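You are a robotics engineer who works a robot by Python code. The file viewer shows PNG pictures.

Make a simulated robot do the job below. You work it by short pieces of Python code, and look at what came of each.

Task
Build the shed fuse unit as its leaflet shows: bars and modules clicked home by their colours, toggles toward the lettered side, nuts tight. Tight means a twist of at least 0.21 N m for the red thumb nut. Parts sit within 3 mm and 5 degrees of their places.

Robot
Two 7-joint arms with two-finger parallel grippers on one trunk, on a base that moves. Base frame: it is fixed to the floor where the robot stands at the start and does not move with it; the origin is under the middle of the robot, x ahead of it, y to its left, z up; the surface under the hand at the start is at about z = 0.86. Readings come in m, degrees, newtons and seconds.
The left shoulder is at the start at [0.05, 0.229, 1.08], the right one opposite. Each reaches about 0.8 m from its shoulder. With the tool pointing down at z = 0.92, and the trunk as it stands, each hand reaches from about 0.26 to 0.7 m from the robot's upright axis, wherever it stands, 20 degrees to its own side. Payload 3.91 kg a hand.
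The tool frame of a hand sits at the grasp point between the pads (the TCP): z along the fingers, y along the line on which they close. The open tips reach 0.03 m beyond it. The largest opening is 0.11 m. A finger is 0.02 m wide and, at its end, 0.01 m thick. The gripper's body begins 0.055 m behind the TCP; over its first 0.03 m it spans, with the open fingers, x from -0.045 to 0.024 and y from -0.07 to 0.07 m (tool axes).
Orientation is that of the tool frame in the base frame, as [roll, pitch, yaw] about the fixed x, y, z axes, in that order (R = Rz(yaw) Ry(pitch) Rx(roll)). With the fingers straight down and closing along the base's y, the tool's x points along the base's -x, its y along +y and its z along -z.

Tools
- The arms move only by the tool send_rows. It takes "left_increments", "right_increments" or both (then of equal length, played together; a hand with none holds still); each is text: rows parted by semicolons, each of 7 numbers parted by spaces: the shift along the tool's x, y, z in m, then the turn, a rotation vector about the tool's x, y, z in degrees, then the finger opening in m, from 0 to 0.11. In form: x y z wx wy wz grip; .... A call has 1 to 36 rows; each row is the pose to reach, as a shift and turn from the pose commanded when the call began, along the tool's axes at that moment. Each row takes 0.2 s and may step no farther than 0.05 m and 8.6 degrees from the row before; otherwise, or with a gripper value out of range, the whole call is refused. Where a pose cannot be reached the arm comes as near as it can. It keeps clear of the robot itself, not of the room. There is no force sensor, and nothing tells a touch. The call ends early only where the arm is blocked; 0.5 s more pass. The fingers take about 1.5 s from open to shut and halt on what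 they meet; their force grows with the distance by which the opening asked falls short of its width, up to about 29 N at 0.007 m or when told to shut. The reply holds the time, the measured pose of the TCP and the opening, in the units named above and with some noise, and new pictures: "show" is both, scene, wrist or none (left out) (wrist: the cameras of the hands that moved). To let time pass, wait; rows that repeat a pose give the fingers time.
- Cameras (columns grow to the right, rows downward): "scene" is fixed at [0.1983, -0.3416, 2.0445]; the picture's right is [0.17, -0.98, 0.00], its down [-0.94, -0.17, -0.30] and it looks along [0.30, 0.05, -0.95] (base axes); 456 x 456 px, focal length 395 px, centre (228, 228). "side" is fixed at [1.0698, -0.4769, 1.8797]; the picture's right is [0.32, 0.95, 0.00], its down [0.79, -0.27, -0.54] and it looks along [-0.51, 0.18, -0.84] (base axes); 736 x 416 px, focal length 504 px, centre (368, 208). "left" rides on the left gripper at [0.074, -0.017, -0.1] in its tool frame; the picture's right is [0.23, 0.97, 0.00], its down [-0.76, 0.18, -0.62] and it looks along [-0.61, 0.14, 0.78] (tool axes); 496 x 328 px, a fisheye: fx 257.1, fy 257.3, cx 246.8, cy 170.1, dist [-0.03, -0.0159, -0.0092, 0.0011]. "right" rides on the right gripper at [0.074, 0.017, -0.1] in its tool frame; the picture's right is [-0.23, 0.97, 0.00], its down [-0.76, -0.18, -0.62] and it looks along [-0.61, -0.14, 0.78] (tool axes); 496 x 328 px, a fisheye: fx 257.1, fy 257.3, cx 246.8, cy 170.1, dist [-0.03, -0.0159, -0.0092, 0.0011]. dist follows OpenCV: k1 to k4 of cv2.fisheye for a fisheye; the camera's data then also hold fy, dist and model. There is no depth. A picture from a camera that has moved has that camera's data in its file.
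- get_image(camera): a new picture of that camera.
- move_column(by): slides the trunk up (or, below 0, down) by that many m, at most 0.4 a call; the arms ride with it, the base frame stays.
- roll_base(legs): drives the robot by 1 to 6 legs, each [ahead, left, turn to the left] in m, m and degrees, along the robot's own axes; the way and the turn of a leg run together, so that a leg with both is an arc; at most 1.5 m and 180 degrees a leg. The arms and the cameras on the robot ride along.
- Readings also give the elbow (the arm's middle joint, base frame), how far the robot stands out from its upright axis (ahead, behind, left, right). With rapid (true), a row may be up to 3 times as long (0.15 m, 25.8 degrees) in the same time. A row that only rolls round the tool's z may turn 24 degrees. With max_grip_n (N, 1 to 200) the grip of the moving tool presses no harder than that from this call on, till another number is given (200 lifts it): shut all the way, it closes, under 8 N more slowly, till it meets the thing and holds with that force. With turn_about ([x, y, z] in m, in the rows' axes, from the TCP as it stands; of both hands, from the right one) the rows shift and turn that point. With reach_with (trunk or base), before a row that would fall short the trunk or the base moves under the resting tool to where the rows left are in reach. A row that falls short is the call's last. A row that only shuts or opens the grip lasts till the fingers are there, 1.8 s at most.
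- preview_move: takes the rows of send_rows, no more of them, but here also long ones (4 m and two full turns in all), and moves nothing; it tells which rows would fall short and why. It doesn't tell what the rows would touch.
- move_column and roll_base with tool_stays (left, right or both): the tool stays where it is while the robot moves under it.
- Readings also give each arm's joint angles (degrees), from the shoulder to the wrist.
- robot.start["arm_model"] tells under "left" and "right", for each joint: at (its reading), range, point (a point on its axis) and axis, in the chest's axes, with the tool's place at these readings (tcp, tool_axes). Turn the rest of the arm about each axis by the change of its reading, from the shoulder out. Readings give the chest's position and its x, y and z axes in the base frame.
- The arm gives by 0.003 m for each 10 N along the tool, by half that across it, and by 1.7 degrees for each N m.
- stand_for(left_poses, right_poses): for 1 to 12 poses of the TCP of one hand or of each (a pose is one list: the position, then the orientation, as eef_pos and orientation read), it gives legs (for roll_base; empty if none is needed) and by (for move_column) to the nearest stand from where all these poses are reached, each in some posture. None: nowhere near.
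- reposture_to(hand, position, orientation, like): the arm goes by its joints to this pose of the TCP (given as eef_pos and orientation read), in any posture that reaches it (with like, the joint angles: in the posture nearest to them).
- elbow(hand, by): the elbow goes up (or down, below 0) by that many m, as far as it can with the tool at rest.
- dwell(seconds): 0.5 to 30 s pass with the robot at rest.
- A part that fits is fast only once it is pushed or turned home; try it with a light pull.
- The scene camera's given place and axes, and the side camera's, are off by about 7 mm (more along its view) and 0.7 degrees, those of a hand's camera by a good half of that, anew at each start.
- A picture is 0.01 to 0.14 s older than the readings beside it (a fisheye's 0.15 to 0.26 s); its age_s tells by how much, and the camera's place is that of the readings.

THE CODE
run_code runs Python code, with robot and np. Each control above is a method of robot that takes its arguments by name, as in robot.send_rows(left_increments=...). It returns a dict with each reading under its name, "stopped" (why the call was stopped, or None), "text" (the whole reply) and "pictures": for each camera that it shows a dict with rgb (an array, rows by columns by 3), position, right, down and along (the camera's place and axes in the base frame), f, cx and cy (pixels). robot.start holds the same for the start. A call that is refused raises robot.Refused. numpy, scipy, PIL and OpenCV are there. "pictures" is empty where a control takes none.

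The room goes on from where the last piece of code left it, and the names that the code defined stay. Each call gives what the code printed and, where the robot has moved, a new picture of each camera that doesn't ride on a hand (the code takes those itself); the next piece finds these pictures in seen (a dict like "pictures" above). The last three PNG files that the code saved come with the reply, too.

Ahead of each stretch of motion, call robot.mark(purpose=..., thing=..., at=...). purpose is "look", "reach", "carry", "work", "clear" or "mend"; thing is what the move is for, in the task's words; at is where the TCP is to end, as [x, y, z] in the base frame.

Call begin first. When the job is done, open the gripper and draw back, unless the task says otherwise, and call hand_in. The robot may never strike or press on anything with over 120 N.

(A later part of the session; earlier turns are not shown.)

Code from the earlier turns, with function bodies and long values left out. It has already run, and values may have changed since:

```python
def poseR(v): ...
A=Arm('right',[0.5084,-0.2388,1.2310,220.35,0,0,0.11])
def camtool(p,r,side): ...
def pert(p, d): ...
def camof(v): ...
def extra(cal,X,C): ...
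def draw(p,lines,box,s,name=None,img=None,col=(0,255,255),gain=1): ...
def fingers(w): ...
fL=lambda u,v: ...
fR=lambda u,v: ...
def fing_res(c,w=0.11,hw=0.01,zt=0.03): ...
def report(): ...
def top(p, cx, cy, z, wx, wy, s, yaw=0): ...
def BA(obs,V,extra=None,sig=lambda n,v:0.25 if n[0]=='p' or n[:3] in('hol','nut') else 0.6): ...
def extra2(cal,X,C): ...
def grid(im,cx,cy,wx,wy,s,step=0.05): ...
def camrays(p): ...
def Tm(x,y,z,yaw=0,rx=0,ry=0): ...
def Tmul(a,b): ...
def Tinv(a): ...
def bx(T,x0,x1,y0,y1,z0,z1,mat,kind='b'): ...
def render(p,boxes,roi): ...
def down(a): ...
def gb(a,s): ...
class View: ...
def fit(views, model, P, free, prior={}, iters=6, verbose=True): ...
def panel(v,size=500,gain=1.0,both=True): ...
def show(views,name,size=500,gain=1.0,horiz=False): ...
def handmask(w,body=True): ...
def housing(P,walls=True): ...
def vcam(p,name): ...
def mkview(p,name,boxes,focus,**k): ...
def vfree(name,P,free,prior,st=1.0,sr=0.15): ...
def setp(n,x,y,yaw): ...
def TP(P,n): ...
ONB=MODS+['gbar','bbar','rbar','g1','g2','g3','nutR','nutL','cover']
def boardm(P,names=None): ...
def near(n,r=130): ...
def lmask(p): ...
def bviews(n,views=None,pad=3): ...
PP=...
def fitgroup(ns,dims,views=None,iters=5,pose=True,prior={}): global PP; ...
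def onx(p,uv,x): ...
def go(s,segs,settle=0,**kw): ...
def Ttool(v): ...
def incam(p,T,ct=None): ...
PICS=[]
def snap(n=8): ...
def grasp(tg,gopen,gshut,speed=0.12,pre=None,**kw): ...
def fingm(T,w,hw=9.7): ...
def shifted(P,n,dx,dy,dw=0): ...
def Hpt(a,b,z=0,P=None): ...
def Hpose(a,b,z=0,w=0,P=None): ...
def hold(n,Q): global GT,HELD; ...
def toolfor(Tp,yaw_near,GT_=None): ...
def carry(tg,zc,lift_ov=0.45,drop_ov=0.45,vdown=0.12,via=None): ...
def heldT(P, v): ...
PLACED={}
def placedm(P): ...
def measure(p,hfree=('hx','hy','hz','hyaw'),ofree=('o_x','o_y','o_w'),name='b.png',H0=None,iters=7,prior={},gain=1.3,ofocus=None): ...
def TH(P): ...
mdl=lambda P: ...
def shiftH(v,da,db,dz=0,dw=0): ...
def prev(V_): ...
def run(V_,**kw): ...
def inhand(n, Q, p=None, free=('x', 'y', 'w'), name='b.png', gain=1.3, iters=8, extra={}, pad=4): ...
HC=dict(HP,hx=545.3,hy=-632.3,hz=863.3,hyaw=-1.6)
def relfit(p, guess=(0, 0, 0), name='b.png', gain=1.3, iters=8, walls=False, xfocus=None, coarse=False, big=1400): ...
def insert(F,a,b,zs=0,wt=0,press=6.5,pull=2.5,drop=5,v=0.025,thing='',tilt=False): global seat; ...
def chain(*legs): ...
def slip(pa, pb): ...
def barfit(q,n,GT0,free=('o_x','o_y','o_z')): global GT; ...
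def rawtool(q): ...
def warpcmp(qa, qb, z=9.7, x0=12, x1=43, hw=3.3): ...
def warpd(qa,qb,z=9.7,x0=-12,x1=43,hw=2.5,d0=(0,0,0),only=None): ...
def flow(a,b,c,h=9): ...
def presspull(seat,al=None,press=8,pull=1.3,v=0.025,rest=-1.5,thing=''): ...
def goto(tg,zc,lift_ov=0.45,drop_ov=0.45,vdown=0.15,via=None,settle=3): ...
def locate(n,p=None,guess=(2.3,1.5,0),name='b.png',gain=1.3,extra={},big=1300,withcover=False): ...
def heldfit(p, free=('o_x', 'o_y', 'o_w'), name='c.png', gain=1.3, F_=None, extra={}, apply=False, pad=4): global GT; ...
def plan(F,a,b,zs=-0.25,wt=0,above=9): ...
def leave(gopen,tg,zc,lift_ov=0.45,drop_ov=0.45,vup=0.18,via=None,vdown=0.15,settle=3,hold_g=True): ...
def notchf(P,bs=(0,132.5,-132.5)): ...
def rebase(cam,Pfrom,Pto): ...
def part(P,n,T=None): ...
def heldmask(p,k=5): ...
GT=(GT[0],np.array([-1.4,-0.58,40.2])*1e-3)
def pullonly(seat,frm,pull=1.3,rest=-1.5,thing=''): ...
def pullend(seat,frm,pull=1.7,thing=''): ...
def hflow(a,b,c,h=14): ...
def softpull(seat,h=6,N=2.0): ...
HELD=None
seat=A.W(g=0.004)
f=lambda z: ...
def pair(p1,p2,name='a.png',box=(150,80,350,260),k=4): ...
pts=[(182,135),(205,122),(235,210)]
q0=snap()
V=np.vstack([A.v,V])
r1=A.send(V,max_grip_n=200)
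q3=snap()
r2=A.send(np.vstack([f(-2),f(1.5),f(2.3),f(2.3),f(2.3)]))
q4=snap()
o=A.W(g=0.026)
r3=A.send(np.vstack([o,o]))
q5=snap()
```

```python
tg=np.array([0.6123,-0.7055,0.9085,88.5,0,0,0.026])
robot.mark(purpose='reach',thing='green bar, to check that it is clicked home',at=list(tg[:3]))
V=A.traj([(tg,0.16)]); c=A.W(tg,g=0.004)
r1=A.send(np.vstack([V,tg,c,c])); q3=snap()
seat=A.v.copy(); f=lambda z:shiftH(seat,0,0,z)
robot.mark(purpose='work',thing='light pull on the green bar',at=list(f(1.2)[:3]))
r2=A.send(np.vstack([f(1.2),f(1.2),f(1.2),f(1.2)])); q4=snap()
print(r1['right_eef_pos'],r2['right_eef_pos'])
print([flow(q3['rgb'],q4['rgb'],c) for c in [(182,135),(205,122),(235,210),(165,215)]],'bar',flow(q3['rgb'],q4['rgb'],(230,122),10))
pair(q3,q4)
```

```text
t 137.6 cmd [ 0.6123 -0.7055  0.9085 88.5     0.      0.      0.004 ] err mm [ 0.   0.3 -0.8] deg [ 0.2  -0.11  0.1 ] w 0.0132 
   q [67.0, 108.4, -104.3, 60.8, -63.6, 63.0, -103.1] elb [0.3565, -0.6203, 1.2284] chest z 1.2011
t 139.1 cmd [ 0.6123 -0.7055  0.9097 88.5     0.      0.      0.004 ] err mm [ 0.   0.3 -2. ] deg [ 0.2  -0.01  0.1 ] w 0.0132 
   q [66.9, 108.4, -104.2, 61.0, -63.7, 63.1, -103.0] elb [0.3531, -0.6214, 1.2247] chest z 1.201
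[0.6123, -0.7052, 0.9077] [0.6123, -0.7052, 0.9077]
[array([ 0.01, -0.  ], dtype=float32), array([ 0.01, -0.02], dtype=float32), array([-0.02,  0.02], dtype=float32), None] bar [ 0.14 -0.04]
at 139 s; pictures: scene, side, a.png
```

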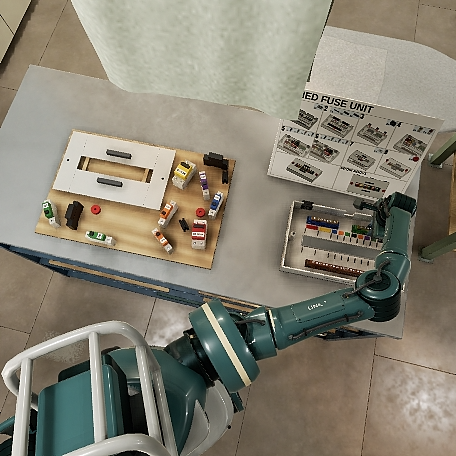

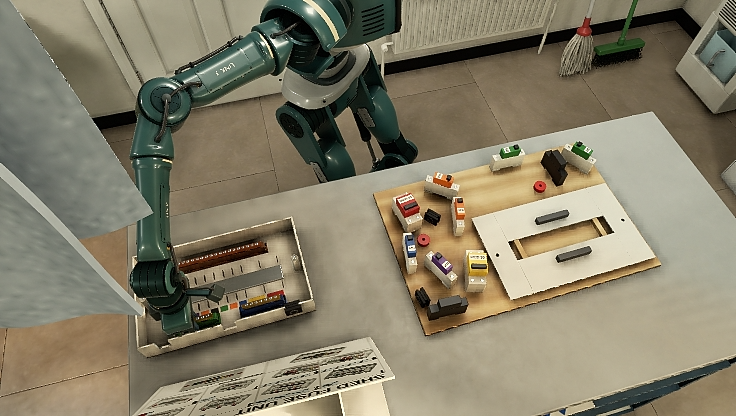

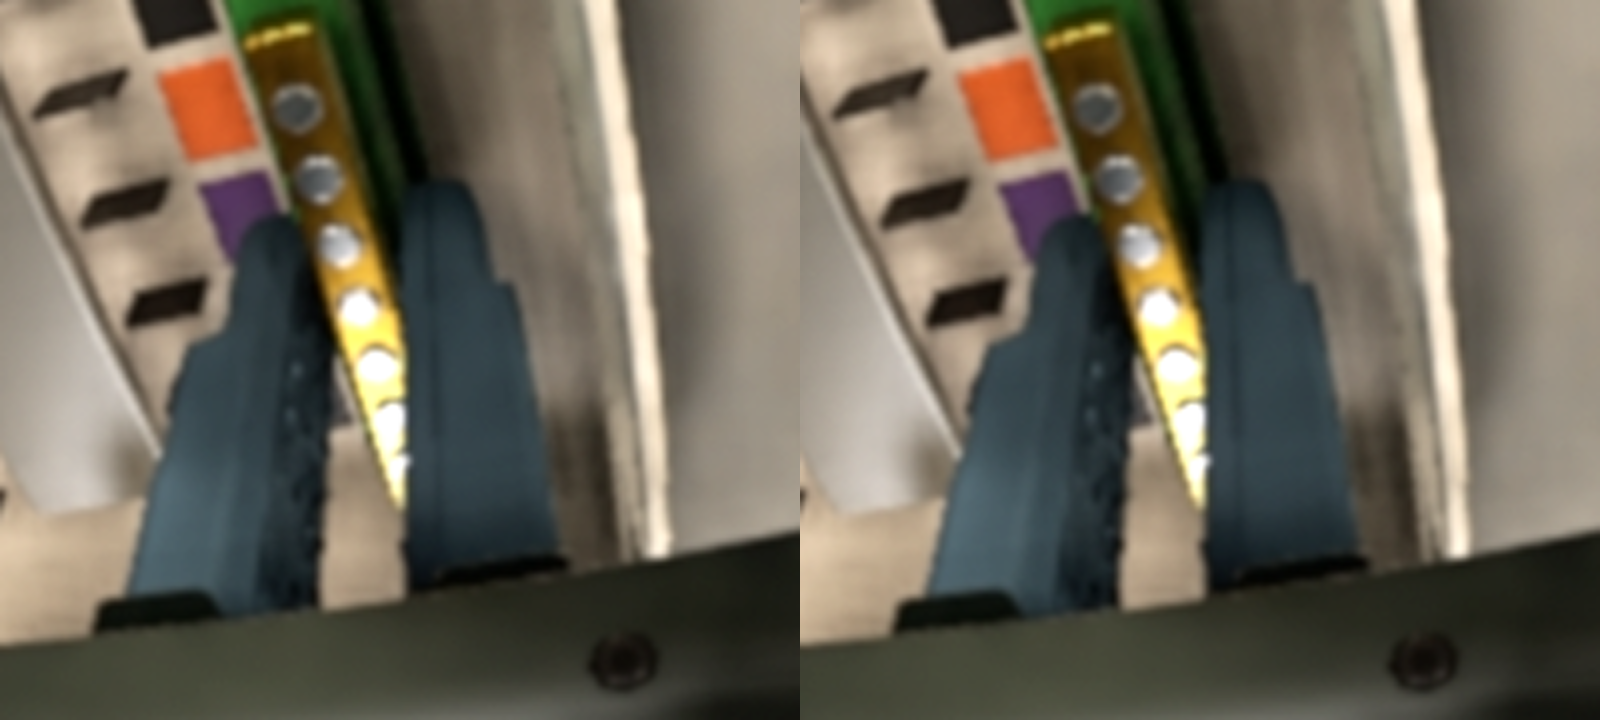

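```python
def release_rows(seat,gopen):
    # back to the neutral height while the fingers open
    return A.W(seat,g=gopen)
tg=np.array([0.4784,-0.6279,0.9085,88.4,0,0,0.026])
robot.mark(purpose='reach',thing='brown bar, to check that it is clicked home',at=list(tg[:3]))
v0=A.v.copy(); A.v=seat.copy(); V=leave(0.026,tg,0.942,lift_ov=0.25,drop_ov=0.25,vup=0.12,vdown=0.1,settle=1); A.v=v0
print(np.round(V[:,:3],4)); c=A.W(tg,g=0.004)
r1=A.send(np.vstack([seat,V,c,c])); q3=snap()
seat=A.v.copy(); f=lambda z:shiftH(seat,0,0,z)
robot.mark(purpose='work',thing='light pull on the brown bar',at=list(f(1.1)[:3]))
r2=A.send(np.vstack([f(1.1),f(1.1),f(1.1)])); q4=snap()
print(r1['right_eef_pos'],r2['right_eef_pos'])
print([flow(q3['rgb'],q4['rgb'],c) for c in [(310,110),(300,150),(320,190),(165,150)]],'bar',flow(q3['rgb'],q4['rgb'],(230,122),10))
pair(q3,q4)
```

```text
[[ 0.6123 -0.7055  0.9085]
 [ 0.6123 -0.7055  0.9143]
 [ 0.6123 -0.7055  0.9305]
 [ 0.605  -0.7013  0.941 ]
 [ 0.5784 -0.6858  0.942 ]
 [ 0.5389 -0.6629  0.942 ]
 [ 0.5015 -0.6413  0.942 ]
 [ 0.4812 -0.6295  0.9394]
 [ 0.4784 -0.6279  0.9275]
 [ 0.4784 -0.6279  0.9133]
 [ 0.4784 -0.6279  0.9085]
 [ 0.4784 -0.6279  0.9085]]
t 143.5 cmd [ 0.4784 -0.6279  0.9085 88.4     0.      0.      0.004 ] err mm [0.3 1.8 1.5] deg [ 0.2  -0.01  0.1 ] w 0.0134 
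   q [62.3, 131.7, -105.4, 105.6, -79.1, 50.8, -80.7] elb [0.2432, -0.6405, 1.2855] chest z 1.2015
t 144.2 cmd [ 0.4784 -0.6279  0.9096 88.4     0.      0.      0.004 ] err mm [0.3 1.8 0.4] deg [ 0.2  -0.01  0.1 ] w 0.0134 
   q [62.2, 131.7, -105.4, 105.7, -79.1, 50.7, -80.7] elb [0.2432, -0.6405, 1.2855] chest z 1.2015
[0.4787, -0.6261, 0.91] [0.4787, -0.6261, 0.91]
[array([ 0.  , -0.02], dtype=float32), array([-0.02,  0.  ], dtype=float32), array([-0.  ,  0.02], dtype=float32), array([0.46, 0.65], dtype=float32)] bar [ 0.02 -0.03]
at 144 s; pictures: scene, side, a.png
```

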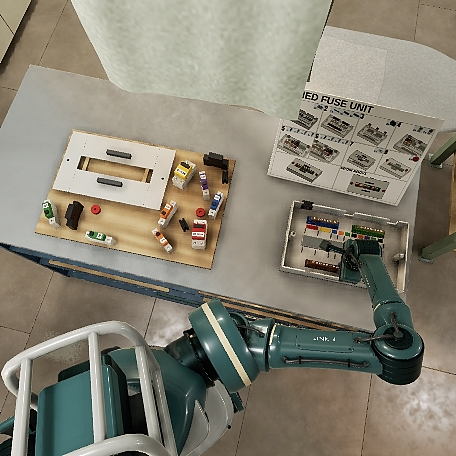

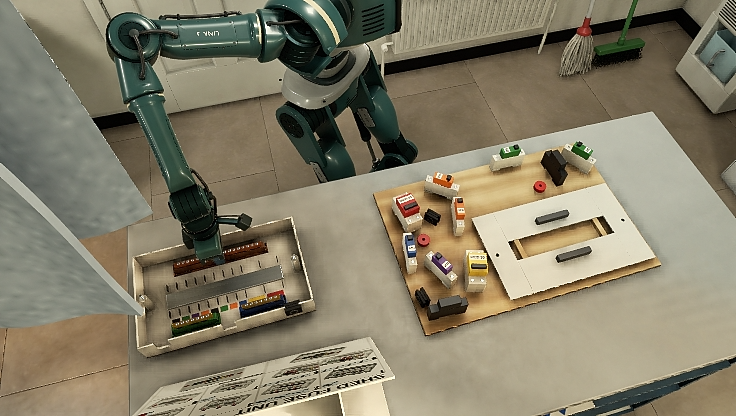

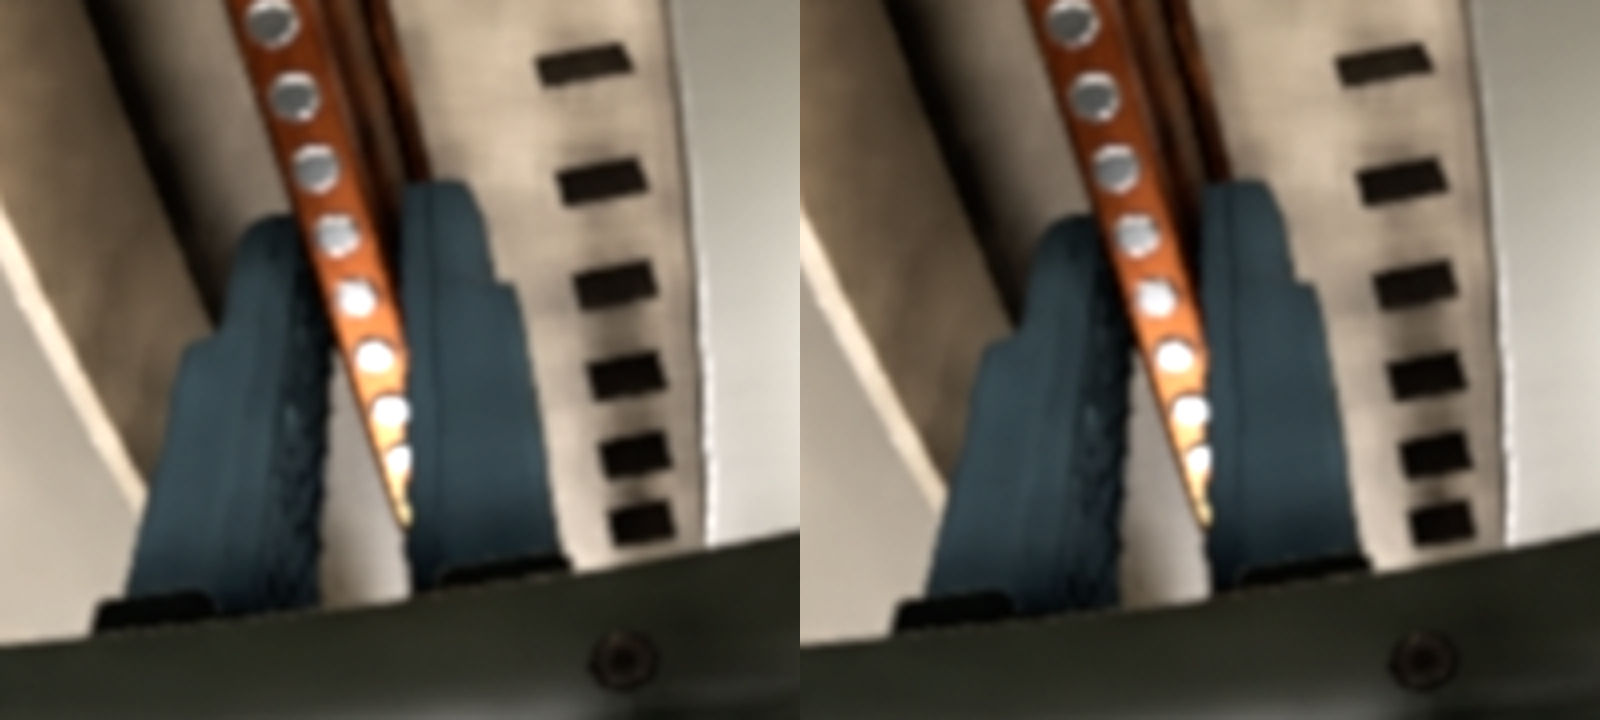

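```python
print(part(PP,'g2')[0])
```

```text
((array([[ 0.5813,  0.8137,  0.    ],
       [-0.8137,  0.5813, -0.    ],
       [-0.    ,  0.    ,  1.    ]]), array([ 0.5338, -0.1422,  0.864 ])), array([ 0.0029, -0.0164,  0.    ]), array([0.0085, 0.0164, 0.0267]), 'g2', 'b')
at 144 s; pictures: none, as the robot has not moved
```

```python
def boxpts(lo,hi,step=3e-3):
    ax=[np.linspace(a,b,max(2,int(np.ceil((b-a)/step))+1)) for a,b in zip(lo,hi)]
    G=np.stack(np.meshgrid(*ax,indexing='ij'),-1).reshape(-1,3)
    m=np.any((np.abs(G-lo)<1e-9)|(np.abs(G-hi)<1e-9),axis=1); return G[m]
_gp={}
def grip_pts(w):
    k=round(w*1e3)
    if k not in _gp:
        h=k/2; B_=[]
        for sg in(1,-1):
            for (z0,z1,t) in((2,30,8.5),(-55,2,13.5)):
                y=sorted([sg*h,sg*(h+t)]); B_.append(('finger',boxpts(np.array([-10,y[0],z0])*1e-3,np.array([10,y[1],z1])*1e-3,3e-3)))
        B_.append(('body',boxpts(np.array([-45,-70,-85])*1e-3,np.array([30,70,-55])*1e-3,8e-3)))
        B_.append(('camera',boxpts(np.array([50,-10,-125])*1e-3,np.array([100,45,-82])*1e-3,10e-3)))
        _gp[k]=(np.vstack([b for n,b in B_]),np.concatenate([[n]*len(b) for n,b in B_]))
    return _gp[k]
def sdist(X,b):
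    (R,t),lo,hi,mat,kind=b; Y=(X-t)@R; c=(lo+hi)/2; h=(hi-lo)/2; Y=np.abs(Y-c)
    if kind=='c': q=np.stack([np.hypot(Y[:,0],Y[:,1])-h[0],Y[:,2]-h[2]],1)
    else: q=Y-h
    return np.linalg.norm(np.maximum(q,0),axis=1)+np.minimum(q.max(1),0)
def obstacles(skip=()):
    P=dict(PP); P.update(HC); O=[(n,b) for n in ONB if n not in skip and n!=HELD for b in part(PP,n)]
    O+=[('H:'+b[3],b) for b in housing(P)]+[('P:'+n,b) for n,(a,b_,z,w) in PLACED.items() if n not in skip for b in part(P,n,Hpose(a,b_,z,w,P))]
    O.append(('board',boardm(PP,['g1'])[0])); return O
def clear(V_,skip=(),wheld=None,sub=3,lim=14,v0=None):
    V_=np.vstack([A.v if v0 is None else v0,V_]); n=len(V_); ts=np.arange(0,n-1+1e-9,1/sub); O=obstacles(skip); res={}
    cen=np.array([b[0][0]@((b[1]+b[2])/2)+b[0][1] for _,b in O]); rad=np.array([np.linalg.norm(b[2]-b[1])/2 for _,b in O]); top=np.array([b[0][1][2]+b[2][2] for _,b in O])
    hp=None
    if HELD: hp=np.vstack([boxpts(b[1],b[2],3e-3)@b[0][0].T+b[0][1] for b in part(PP,HELD,GT)])
    for t in ts:
        i=min(int(t),n-2); v=V_[i]+(t-i)*(V_[i+1]-V_[i]); X,lab=grip_pts(wheld if (HELD and wheld) else v[6])
        if hp is not None: X=np.vstack([X,hp]); lab=np.concatenate([lab,['held']*len(hp)])
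        X=X@poseR(v).T+v[:3]
        for j in np.where((np.linalg.norm(cen-v[:3],axis=1)-rad<0.2)&(top>X[:,2].min()-lim*1e-3))[0]:
            m=X[:,2]<top[j]+lim*1e-3; d=sdist(X[m],O[j][1])*1e3
            for l in set(lab[m][d<lim]):
                dd=d[lab[m]==l].min(); k=(O[j][0],l)
                if k not in res or dd<res[k][0]: res[k]=(dd,t)
    print('; '.join('%s/%s %.1f@%.1f'%(k[0],k[1],*x) for k,x in sorted(res.items(),key=lambda kv:kv[1][0])) or 'all clear')
    return res
tg=np.array([PP['g2_x']/1e3-0.0025,PP['g2_y']/1e3-0.001,0.975,90+PP['g2_w'],0,0,0.03])
v0=A.v.copy(); A.v=seat.copy(); V=leave(0.026,tg,0.975,lift_ov=0.3); A.v=v0
V=np.vstack([seat,V]); print(len(V)); prev(V); clear(V[2:],v0=V[1])
g=A.W(tg,z=0.905,g=0.024,dx=0.0025,dy=0.001); clear([g],v0=A.W(g,z=0.975))
```

```text
20
20 rows: every row is in reach
P:rbar/finger 5.1@0.0; red/finger 7.8@12.3; H:wallN/finger 7.9@0.0; H:rib/finger 8.8@0.0; H:fbrown/finger 8.9@0.0
g2/finger 3.5@1.0; red/finger 5.4@1.0; board/finger 11.0@1.0
at 144 s; pictures: scene, side
```

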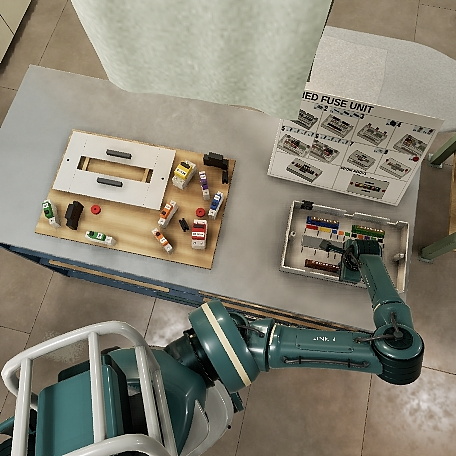

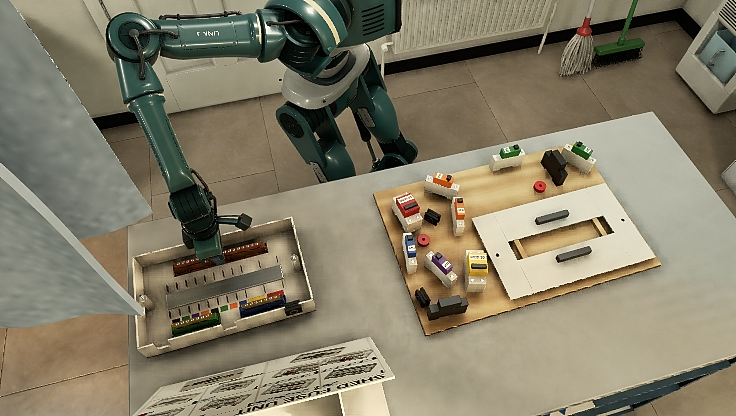

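```python
tg[6]=0.038
robot.mark(purpose='reach',thing='second grommet',at=[tg[0],tg[1],0.905])
v0=A.v.copy(); A.v=seat.copy(); V=leave(0.026,tg,0.985,lift_ov=0.3,drop_ov=0.5); A.v=v0
V=np.vstack([seat,V]); clear(V[2:],v0=V[1]); run(V); p=snap()
L=locate('g2')
```

```text
P:rbar/finger 5.1@0.0; H:wallN/finger 7.9@0.0; H:rib/finger 8.8@0.0; H:fbrown/finger 8.9@0.0; red/finger 12.8@14.0
t 148.5 cmd [ 0.5313 -0.1432  0.975  35.5427  0.      0.      0.038 ] err mm [0.1 1.2 1.6] deg [-0.16 -0.12  0.06] w 0.0376 
   q [54.5, 57.1, -52.4, 111.7, -105.1, 102.7, 51.4] elb [0.4983, -0.4332, 1.1043] chest z 1.2008
it 7 last 0.04 rms [0.0286] v_h_0=-0.17(0.11) v_h_1=-2.74(0.11) v_h_2=-1.55(0.07) v_h_3=-0.31(0.03) v_h_4=0.22(0.03) v_h_5=0.22(0.02)
tool - cmd mm [ 4.81  2.16 -0.07] deg [-0.41  0.17 -0.03]
it 5 last 0.05 rms [0.0196] g2_x=533.90(0.10) g2_y=-142.15(0.08) g2_w=-53.44(0.30)
g2 moved from the first estimate [np.float64(0.09), np.float64(0.02), np.float64(1.02)] cmd frame [ 529.42 -143.51  864.06] -53.41
at 149 s; pictures: scene, side, b.png
```

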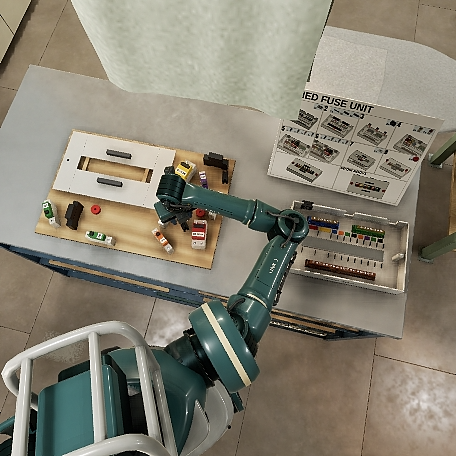

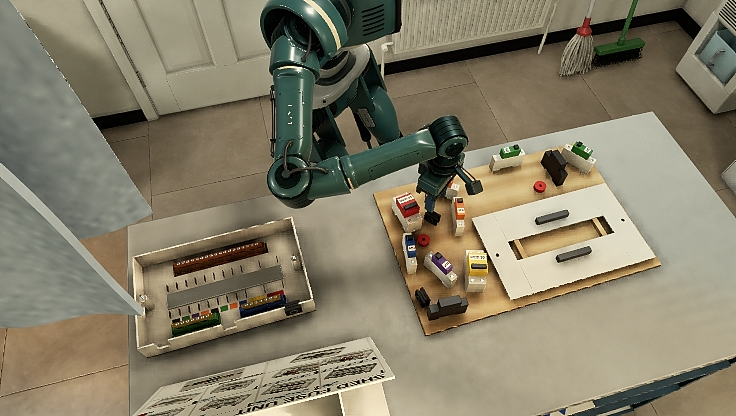

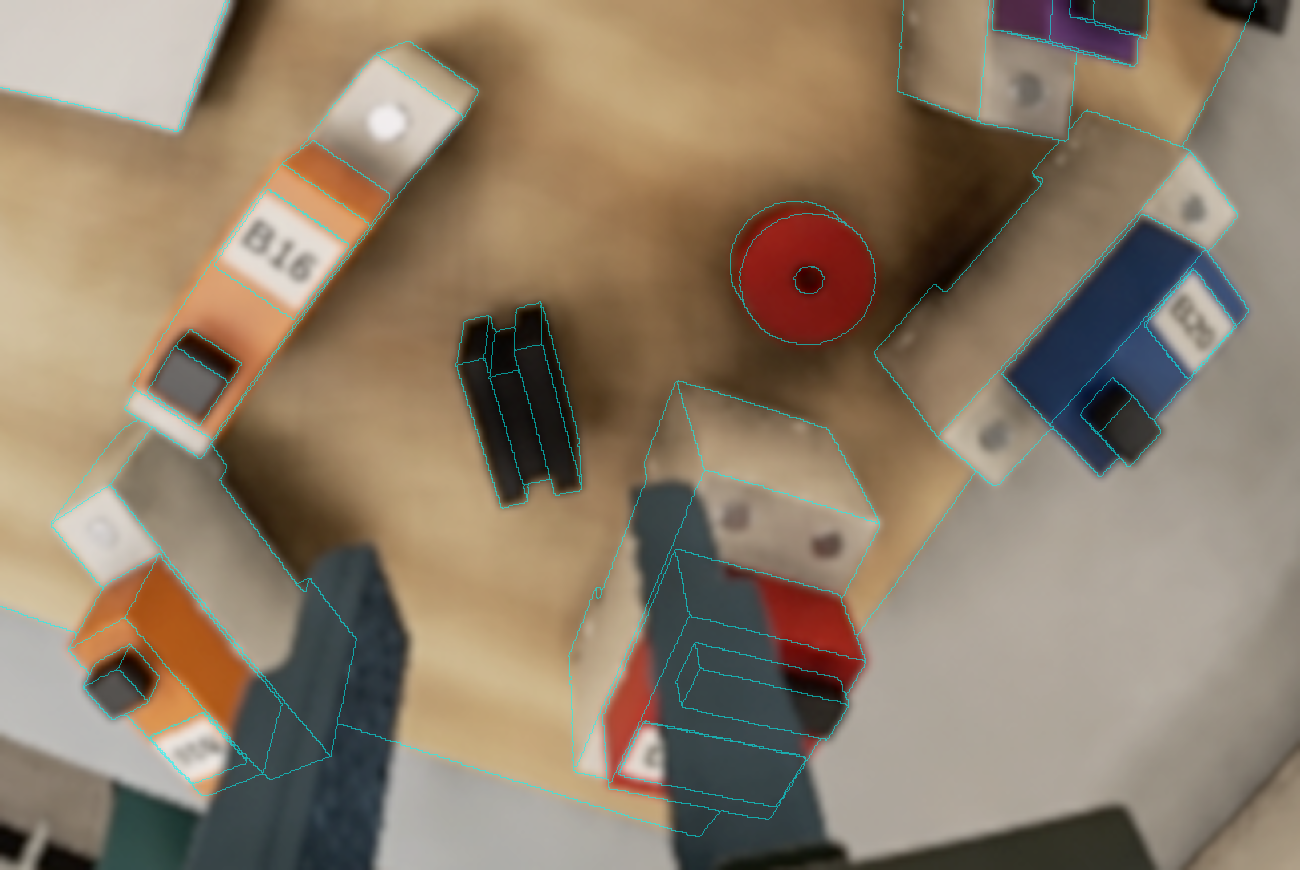

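```python
tg=np.array([L['pos'][0],L['pos'][1],0.905,90+L['w'],0,0,0.024])
r=grasp(tg,0.024,0.007); p=snap()
Q=dict(PP); Q.update(g2_x=L['pos'][0]*1e3,g2_y=L['pos'][1]*1e3,g2_w=L['w'],g2_z=0.5)
Q=inhand('g2',Q,free=('x','y','z'),gain=2.0); hold('g2',Q)
```

```text
t 150.6 cmd [ 0.5294 -0.1435  0.905  36.5907  0.      0.      0.007 ] err mm [0.6 1.1 1. ] deg [-0.22 -0.04 -0.19] w 0.017 
   q [47.4, 56.4, -56.4, 109.1, -112.1, 93.8, 49.0] elb [0.4852, -0.4387, 1.0854] chest z 1.2008
it 8 last 0.58 rms [0.0176] g2_x=531.12(0.36) g2_y=-142.16(0.11) g2_z=3.25(0.65)
in hand: origin [ 2.18 -0.07 37.75] 
 [[ 0.  1.  0.]
 [ 1. -0.  0.]
 [ 0.  0. -1.]]
at 151 s; pictures: scene, side, b.png
```

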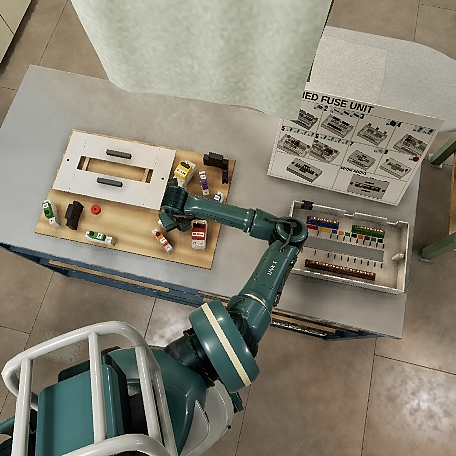

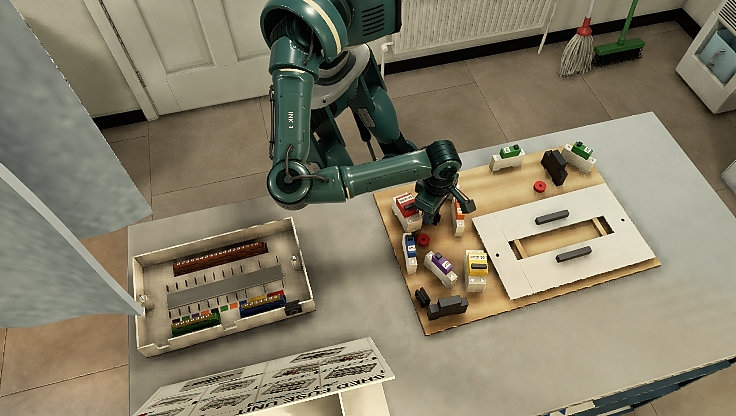

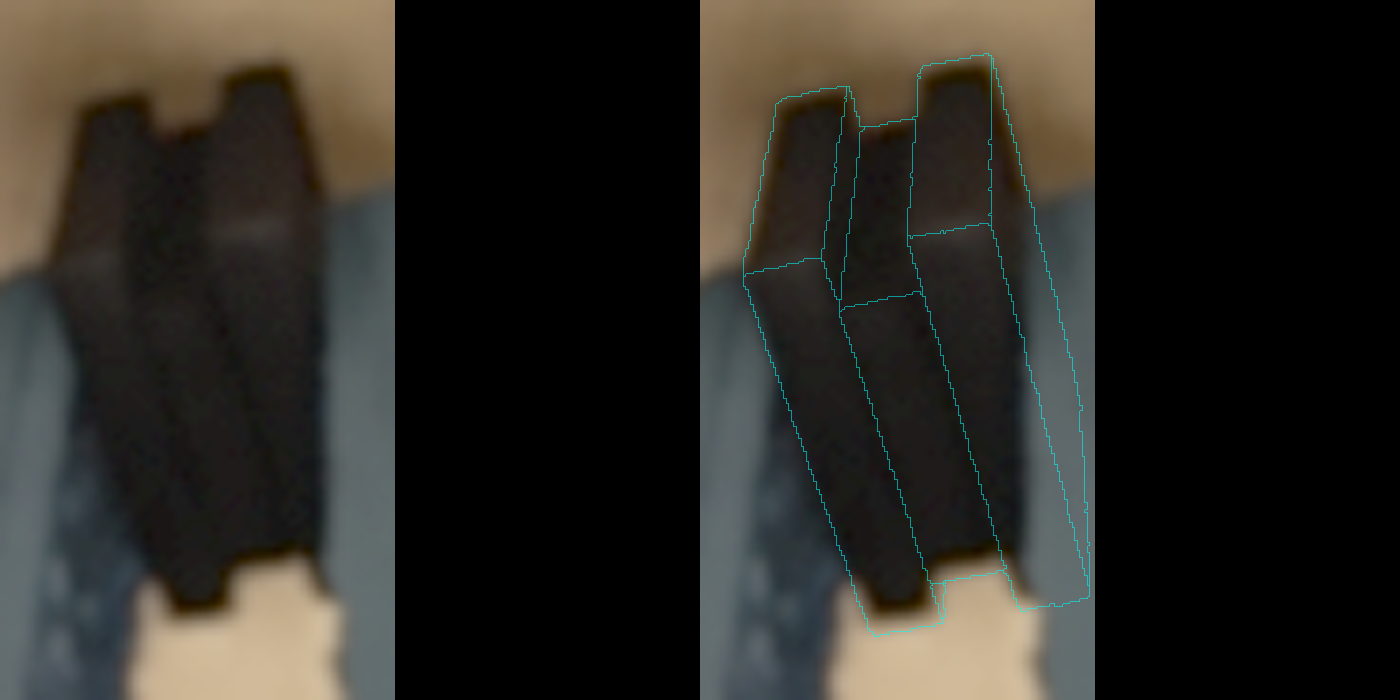

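```python
Q=dict(PP); Q.update(g2_x=L['pos'][0]*1e3,g2_y=L['pos'][1]*1e3,g2_w=L['w'],g2_z=0.7)
Q=inhand('g2',Q,free=('x','y'),gain=2.0); hold('g2',Q)
pair(PICS[28],p,box=(205,95,285,205),k=8)
```

```text
it 5 last 0.06 rms [0.0164] g2_x=529.87(0.10) g2_y=-142.44(0.07)
in hand: origin [ 1.01 -0.59 40.3 ] 
 [[ 0.  1.  0.]
 [ 1. -0.  0.]
 [ 0.  0. -1.]]
at 151 s; pictures: b.png, a.png
```

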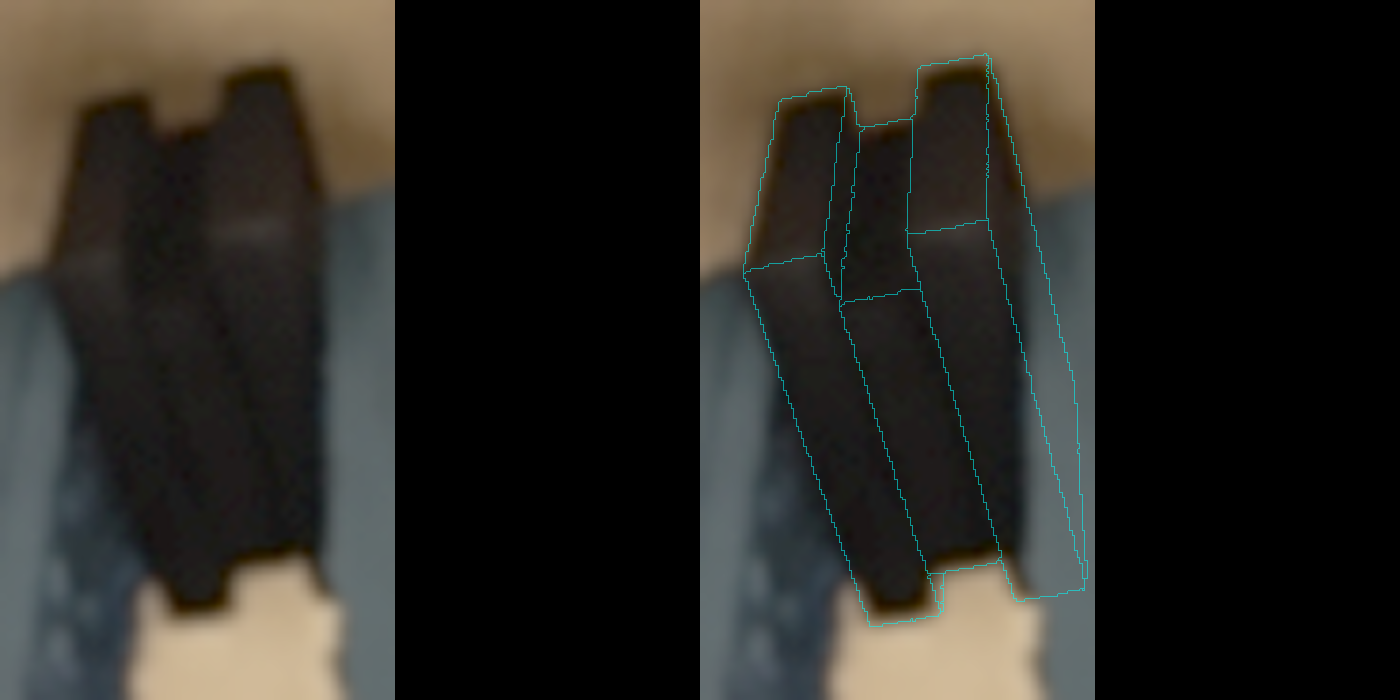

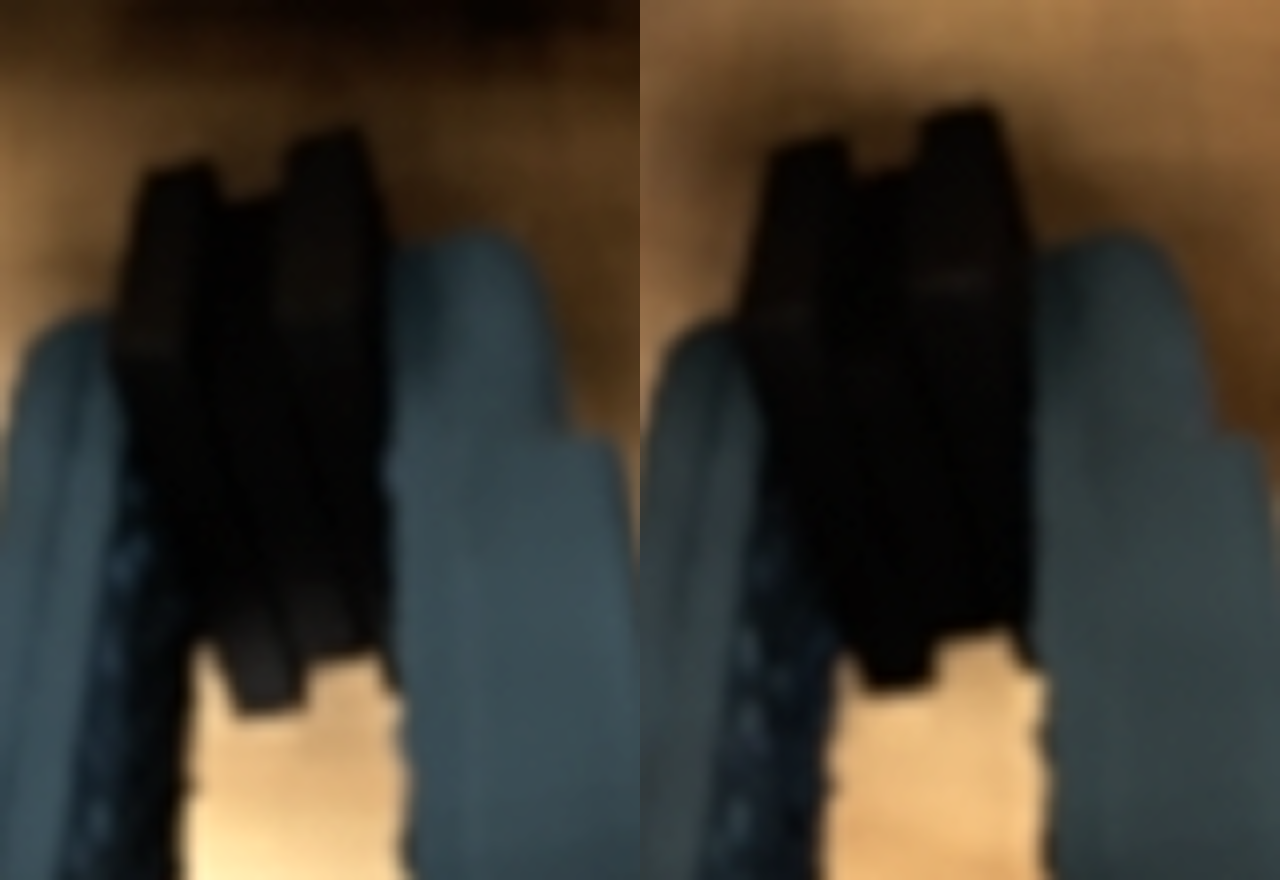

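```python
tg=toolfor(Hpose(103.7,0,54,0,HC),88.4); tg[6]=0.007; print(tg)
robot.mark(purpose='carry',thing='second grommet, to the middle notch',at=[tg[0],tg[1],tg[2]-0.033])
V=goto(tg,0.997,lift_ov=0.35,drop_ov=0.55); 
if prev(V):
    clear(V,wheld=0.017); run(V); p=snap(); ONB.remove('g2')
    F=relfit(p,walls=True)
```

```text
[ 0.65   -0.6355  0.9583 88.4    -0.      0.      0.007 ]
19 rows: every row is in reach
board/held 0.7@0.0; H:wallF/held 6.7@16.0; red/finger 7.6@0.0; board/finger 11.0@0.0
t 154.5 cmd [ 0.65   -0.6355  0.9583 88.4     0.      0.      0.007 ] err mm [-0.1  0.1 -0.7] deg [-0.2   0.11 -0.2 ] w 0.0166 
   q [48.8, 107.7, -79.4, 68.8, -67.4, 68.2, -90.0] elb [0.3711, -0.6081, 1.2576] chest z 1.2012
it 8 last 0.09 rms [0.0203] v_h_0=1.25(0.07) v_h_1=1.01(0.11) v_h_2=0.15(0.07) v_h_3=0.03(0.02) v_h_4=-0.14(0.02) v_h_5=0.10(0.02)
tool - cmd mm [ 0.69 -1.05  0.47] deg [ 0.04  0.04 -0.16]
g2 in housing frame: a,b,z [104.4   -1.01  54.47] yaw,ry,rx [-0.16  0.04  0.03]
at 155 s; pictures: scene, side, b.png
```

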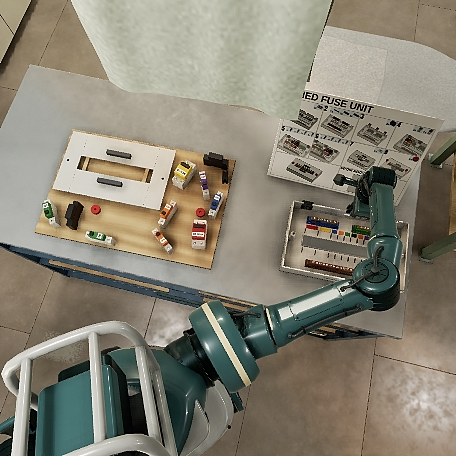

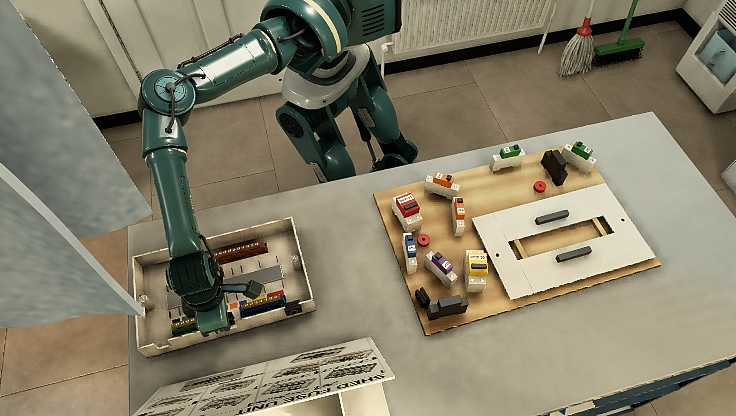

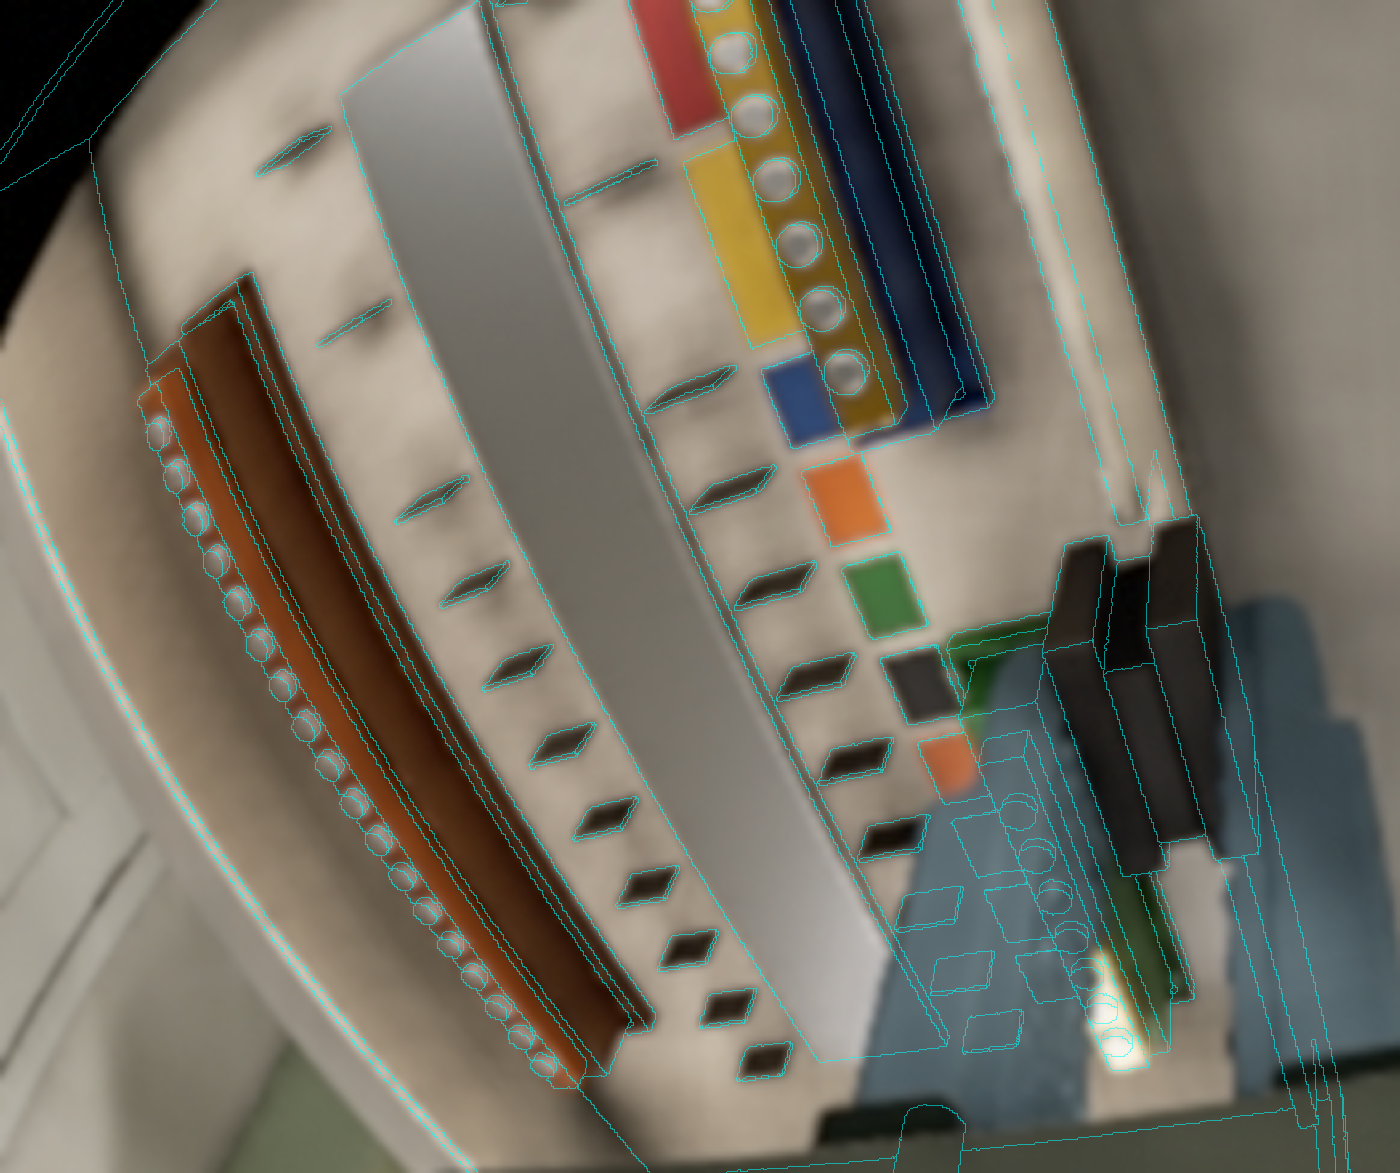

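```python
seat,al=plan(F,103.7,0,zs=20.9,above=30); f=lambda z:shiftH(seat,0,0,z)
robot.mark(purpose='carry',thing='second grommet, into the middle notch',at=list(seat[:3]))
V=chain(([(al,0.03),(f(20),0.03,0.1)],2)); r=A.send(V); p=snap(); F=relfit(p,walls=True,big=1000)
```

```text
t 156.2 cmd [ 0.6494 -0.6345  0.9447 88.5604  0.      0.      0.007 ] err mm [1.2 0.5 1.8] deg [-0.3   0.11 -0.36] w 0.0166 
   q [48.5, 106.9, -81.1, 68.9, -66.9, 66.1, -89.8] elb [0.3729, -0.6044, 1.2493] chest z 1.2012
it 7 last 0.04 rms [0.0203] v_h_0=1.31(0.07) v_h_1=0.30(0.10) v_h_2=-0.42(0.07) v_h_3=-0.16(0.02) v_h_4=-0.28(0.02) v_h_5=0.24(0.02)
tool - cmd mm [ 0.59 -0.39  0.74] deg [-0.14  0.11 -0.36]
g2 in housing frame: a,b,z [103.54   0.54  41.17] yaw,ry,rx [-0.2   0.11 -0.14]
at 156 s; pictures: scene, side, b.png
```

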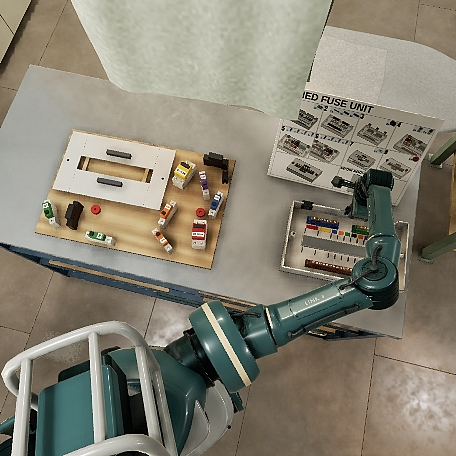

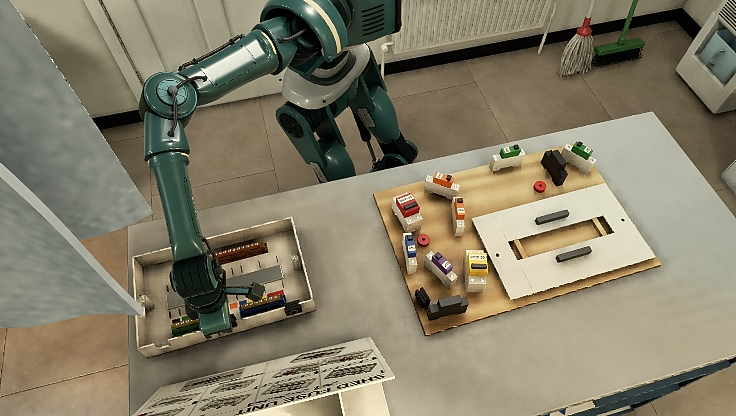

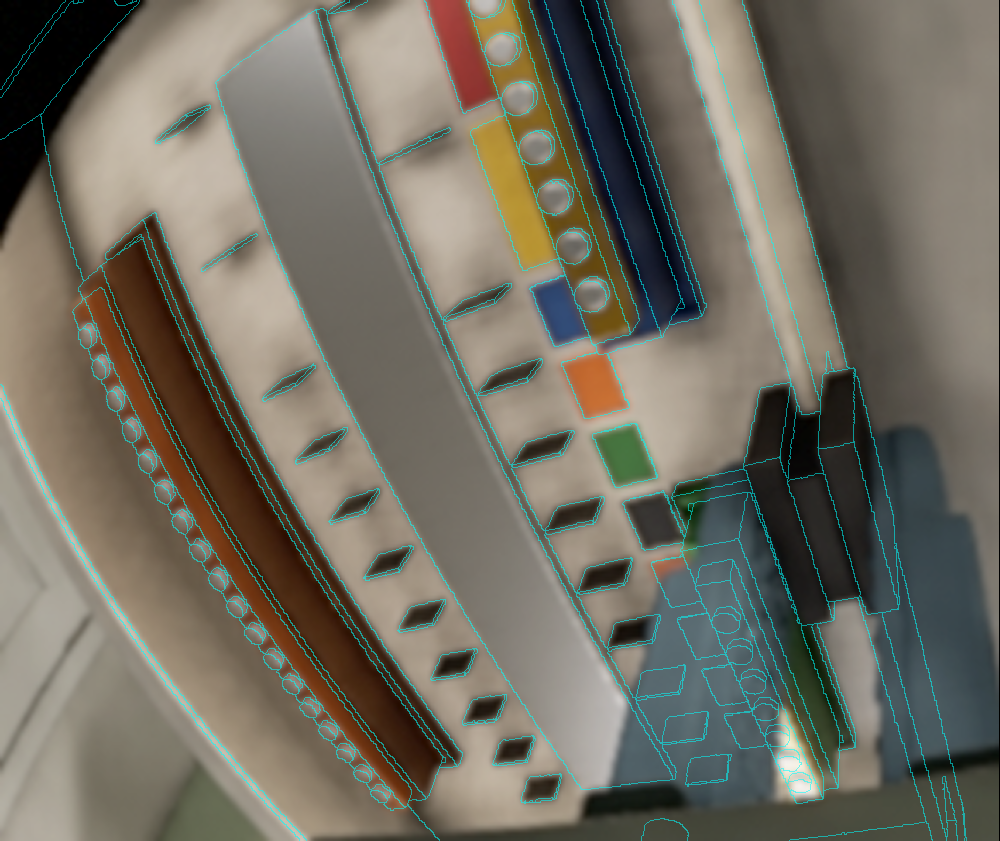

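```python
seat,al=plan(F,103.7,0.2,zs=20.9,above=30); seat[3]=A.v[3]; f=lambda z:shiftH(seat,0,0,z)
robot.mark(purpose='work',thing='press the second grommet home, light pull',at=list(seat[:3]))
V=chain(([(f(3),0.05),(f(-6.5),0.025,0.3)],2)); r1=A.send(V); p=snap(); F1=relfit(p,guess=(0,0,6.5),walls=True,big=1000)
dz=F1['pos'][2]-20.9
r2=A.send(np.vstack([f(dz-2.5),f(dz+0.8),f(dz+1.2),f(dz+1.2),f(dz+1.2)])); q4=snap()
print(r1['right_eef_pos'],r2['right_eef_pos'])
print([flow(p['rgb'],q4['rgb'],c) for c in [(157,157),(177,193),(140,160),(170,110)]]); pair(p,q4)
```

```text
t 157.9 cmd [ 0.6495 -0.6348  0.918  88.5604  0.      0.      0.007 ] err mm [-0.7  0.2  7.9] deg [-0.1  -0.1  -0.06] w 0.0166 
   q [48.0, 104.9, -84.1, 67.3, -65.0, 62.8, -91.3] elb [0.381, -0.6028, 1.2435] chest z 1.2023
it 8 last 0.06 rms [0.0213] v_h_0=0.18(0.06) v_h_1=0.65(0.09) v_h_2=-0.02(0.07) v_h_3=0.13(0.02) v_h_4=-0.07(0.02) v_h_5=0.15(0.02)
tool - cmd mm [-0.05 -0.27  6.74] deg [ 0.11 -0.07 -0.16]
g2 in housing frame: a,b,z [103.18   0.48  20.4 ] yaw,ry,rx [-0.   -0.07  0.11]
t 159.0 cmd [ 0.6495 -0.6348  0.9252 88.5604  0.      0.      0.007 ] err mm [-0.6  0.2  0.8] deg [-0.1  -0.1   0.04] w 0.0166 
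   q [47.9, 105.2, -83.9, 67.8, -65.2, 62.9, -91.2] elb [0.3776, -0.6023, 1.2435] chest z 1.2015
[0.6488, -0.6346, 0.9259] [0.6489, -0.6346, 0.926]
[array([-0.81, -0.25], dtype=float32), array([-0.3, -0.4], dtype=float32), array([-3.25, -5.42], dtype=float32), array([-0.14, -0.39], dtype=float32)]
at 159 s; pictures: scene, side, b.png, a.png
```

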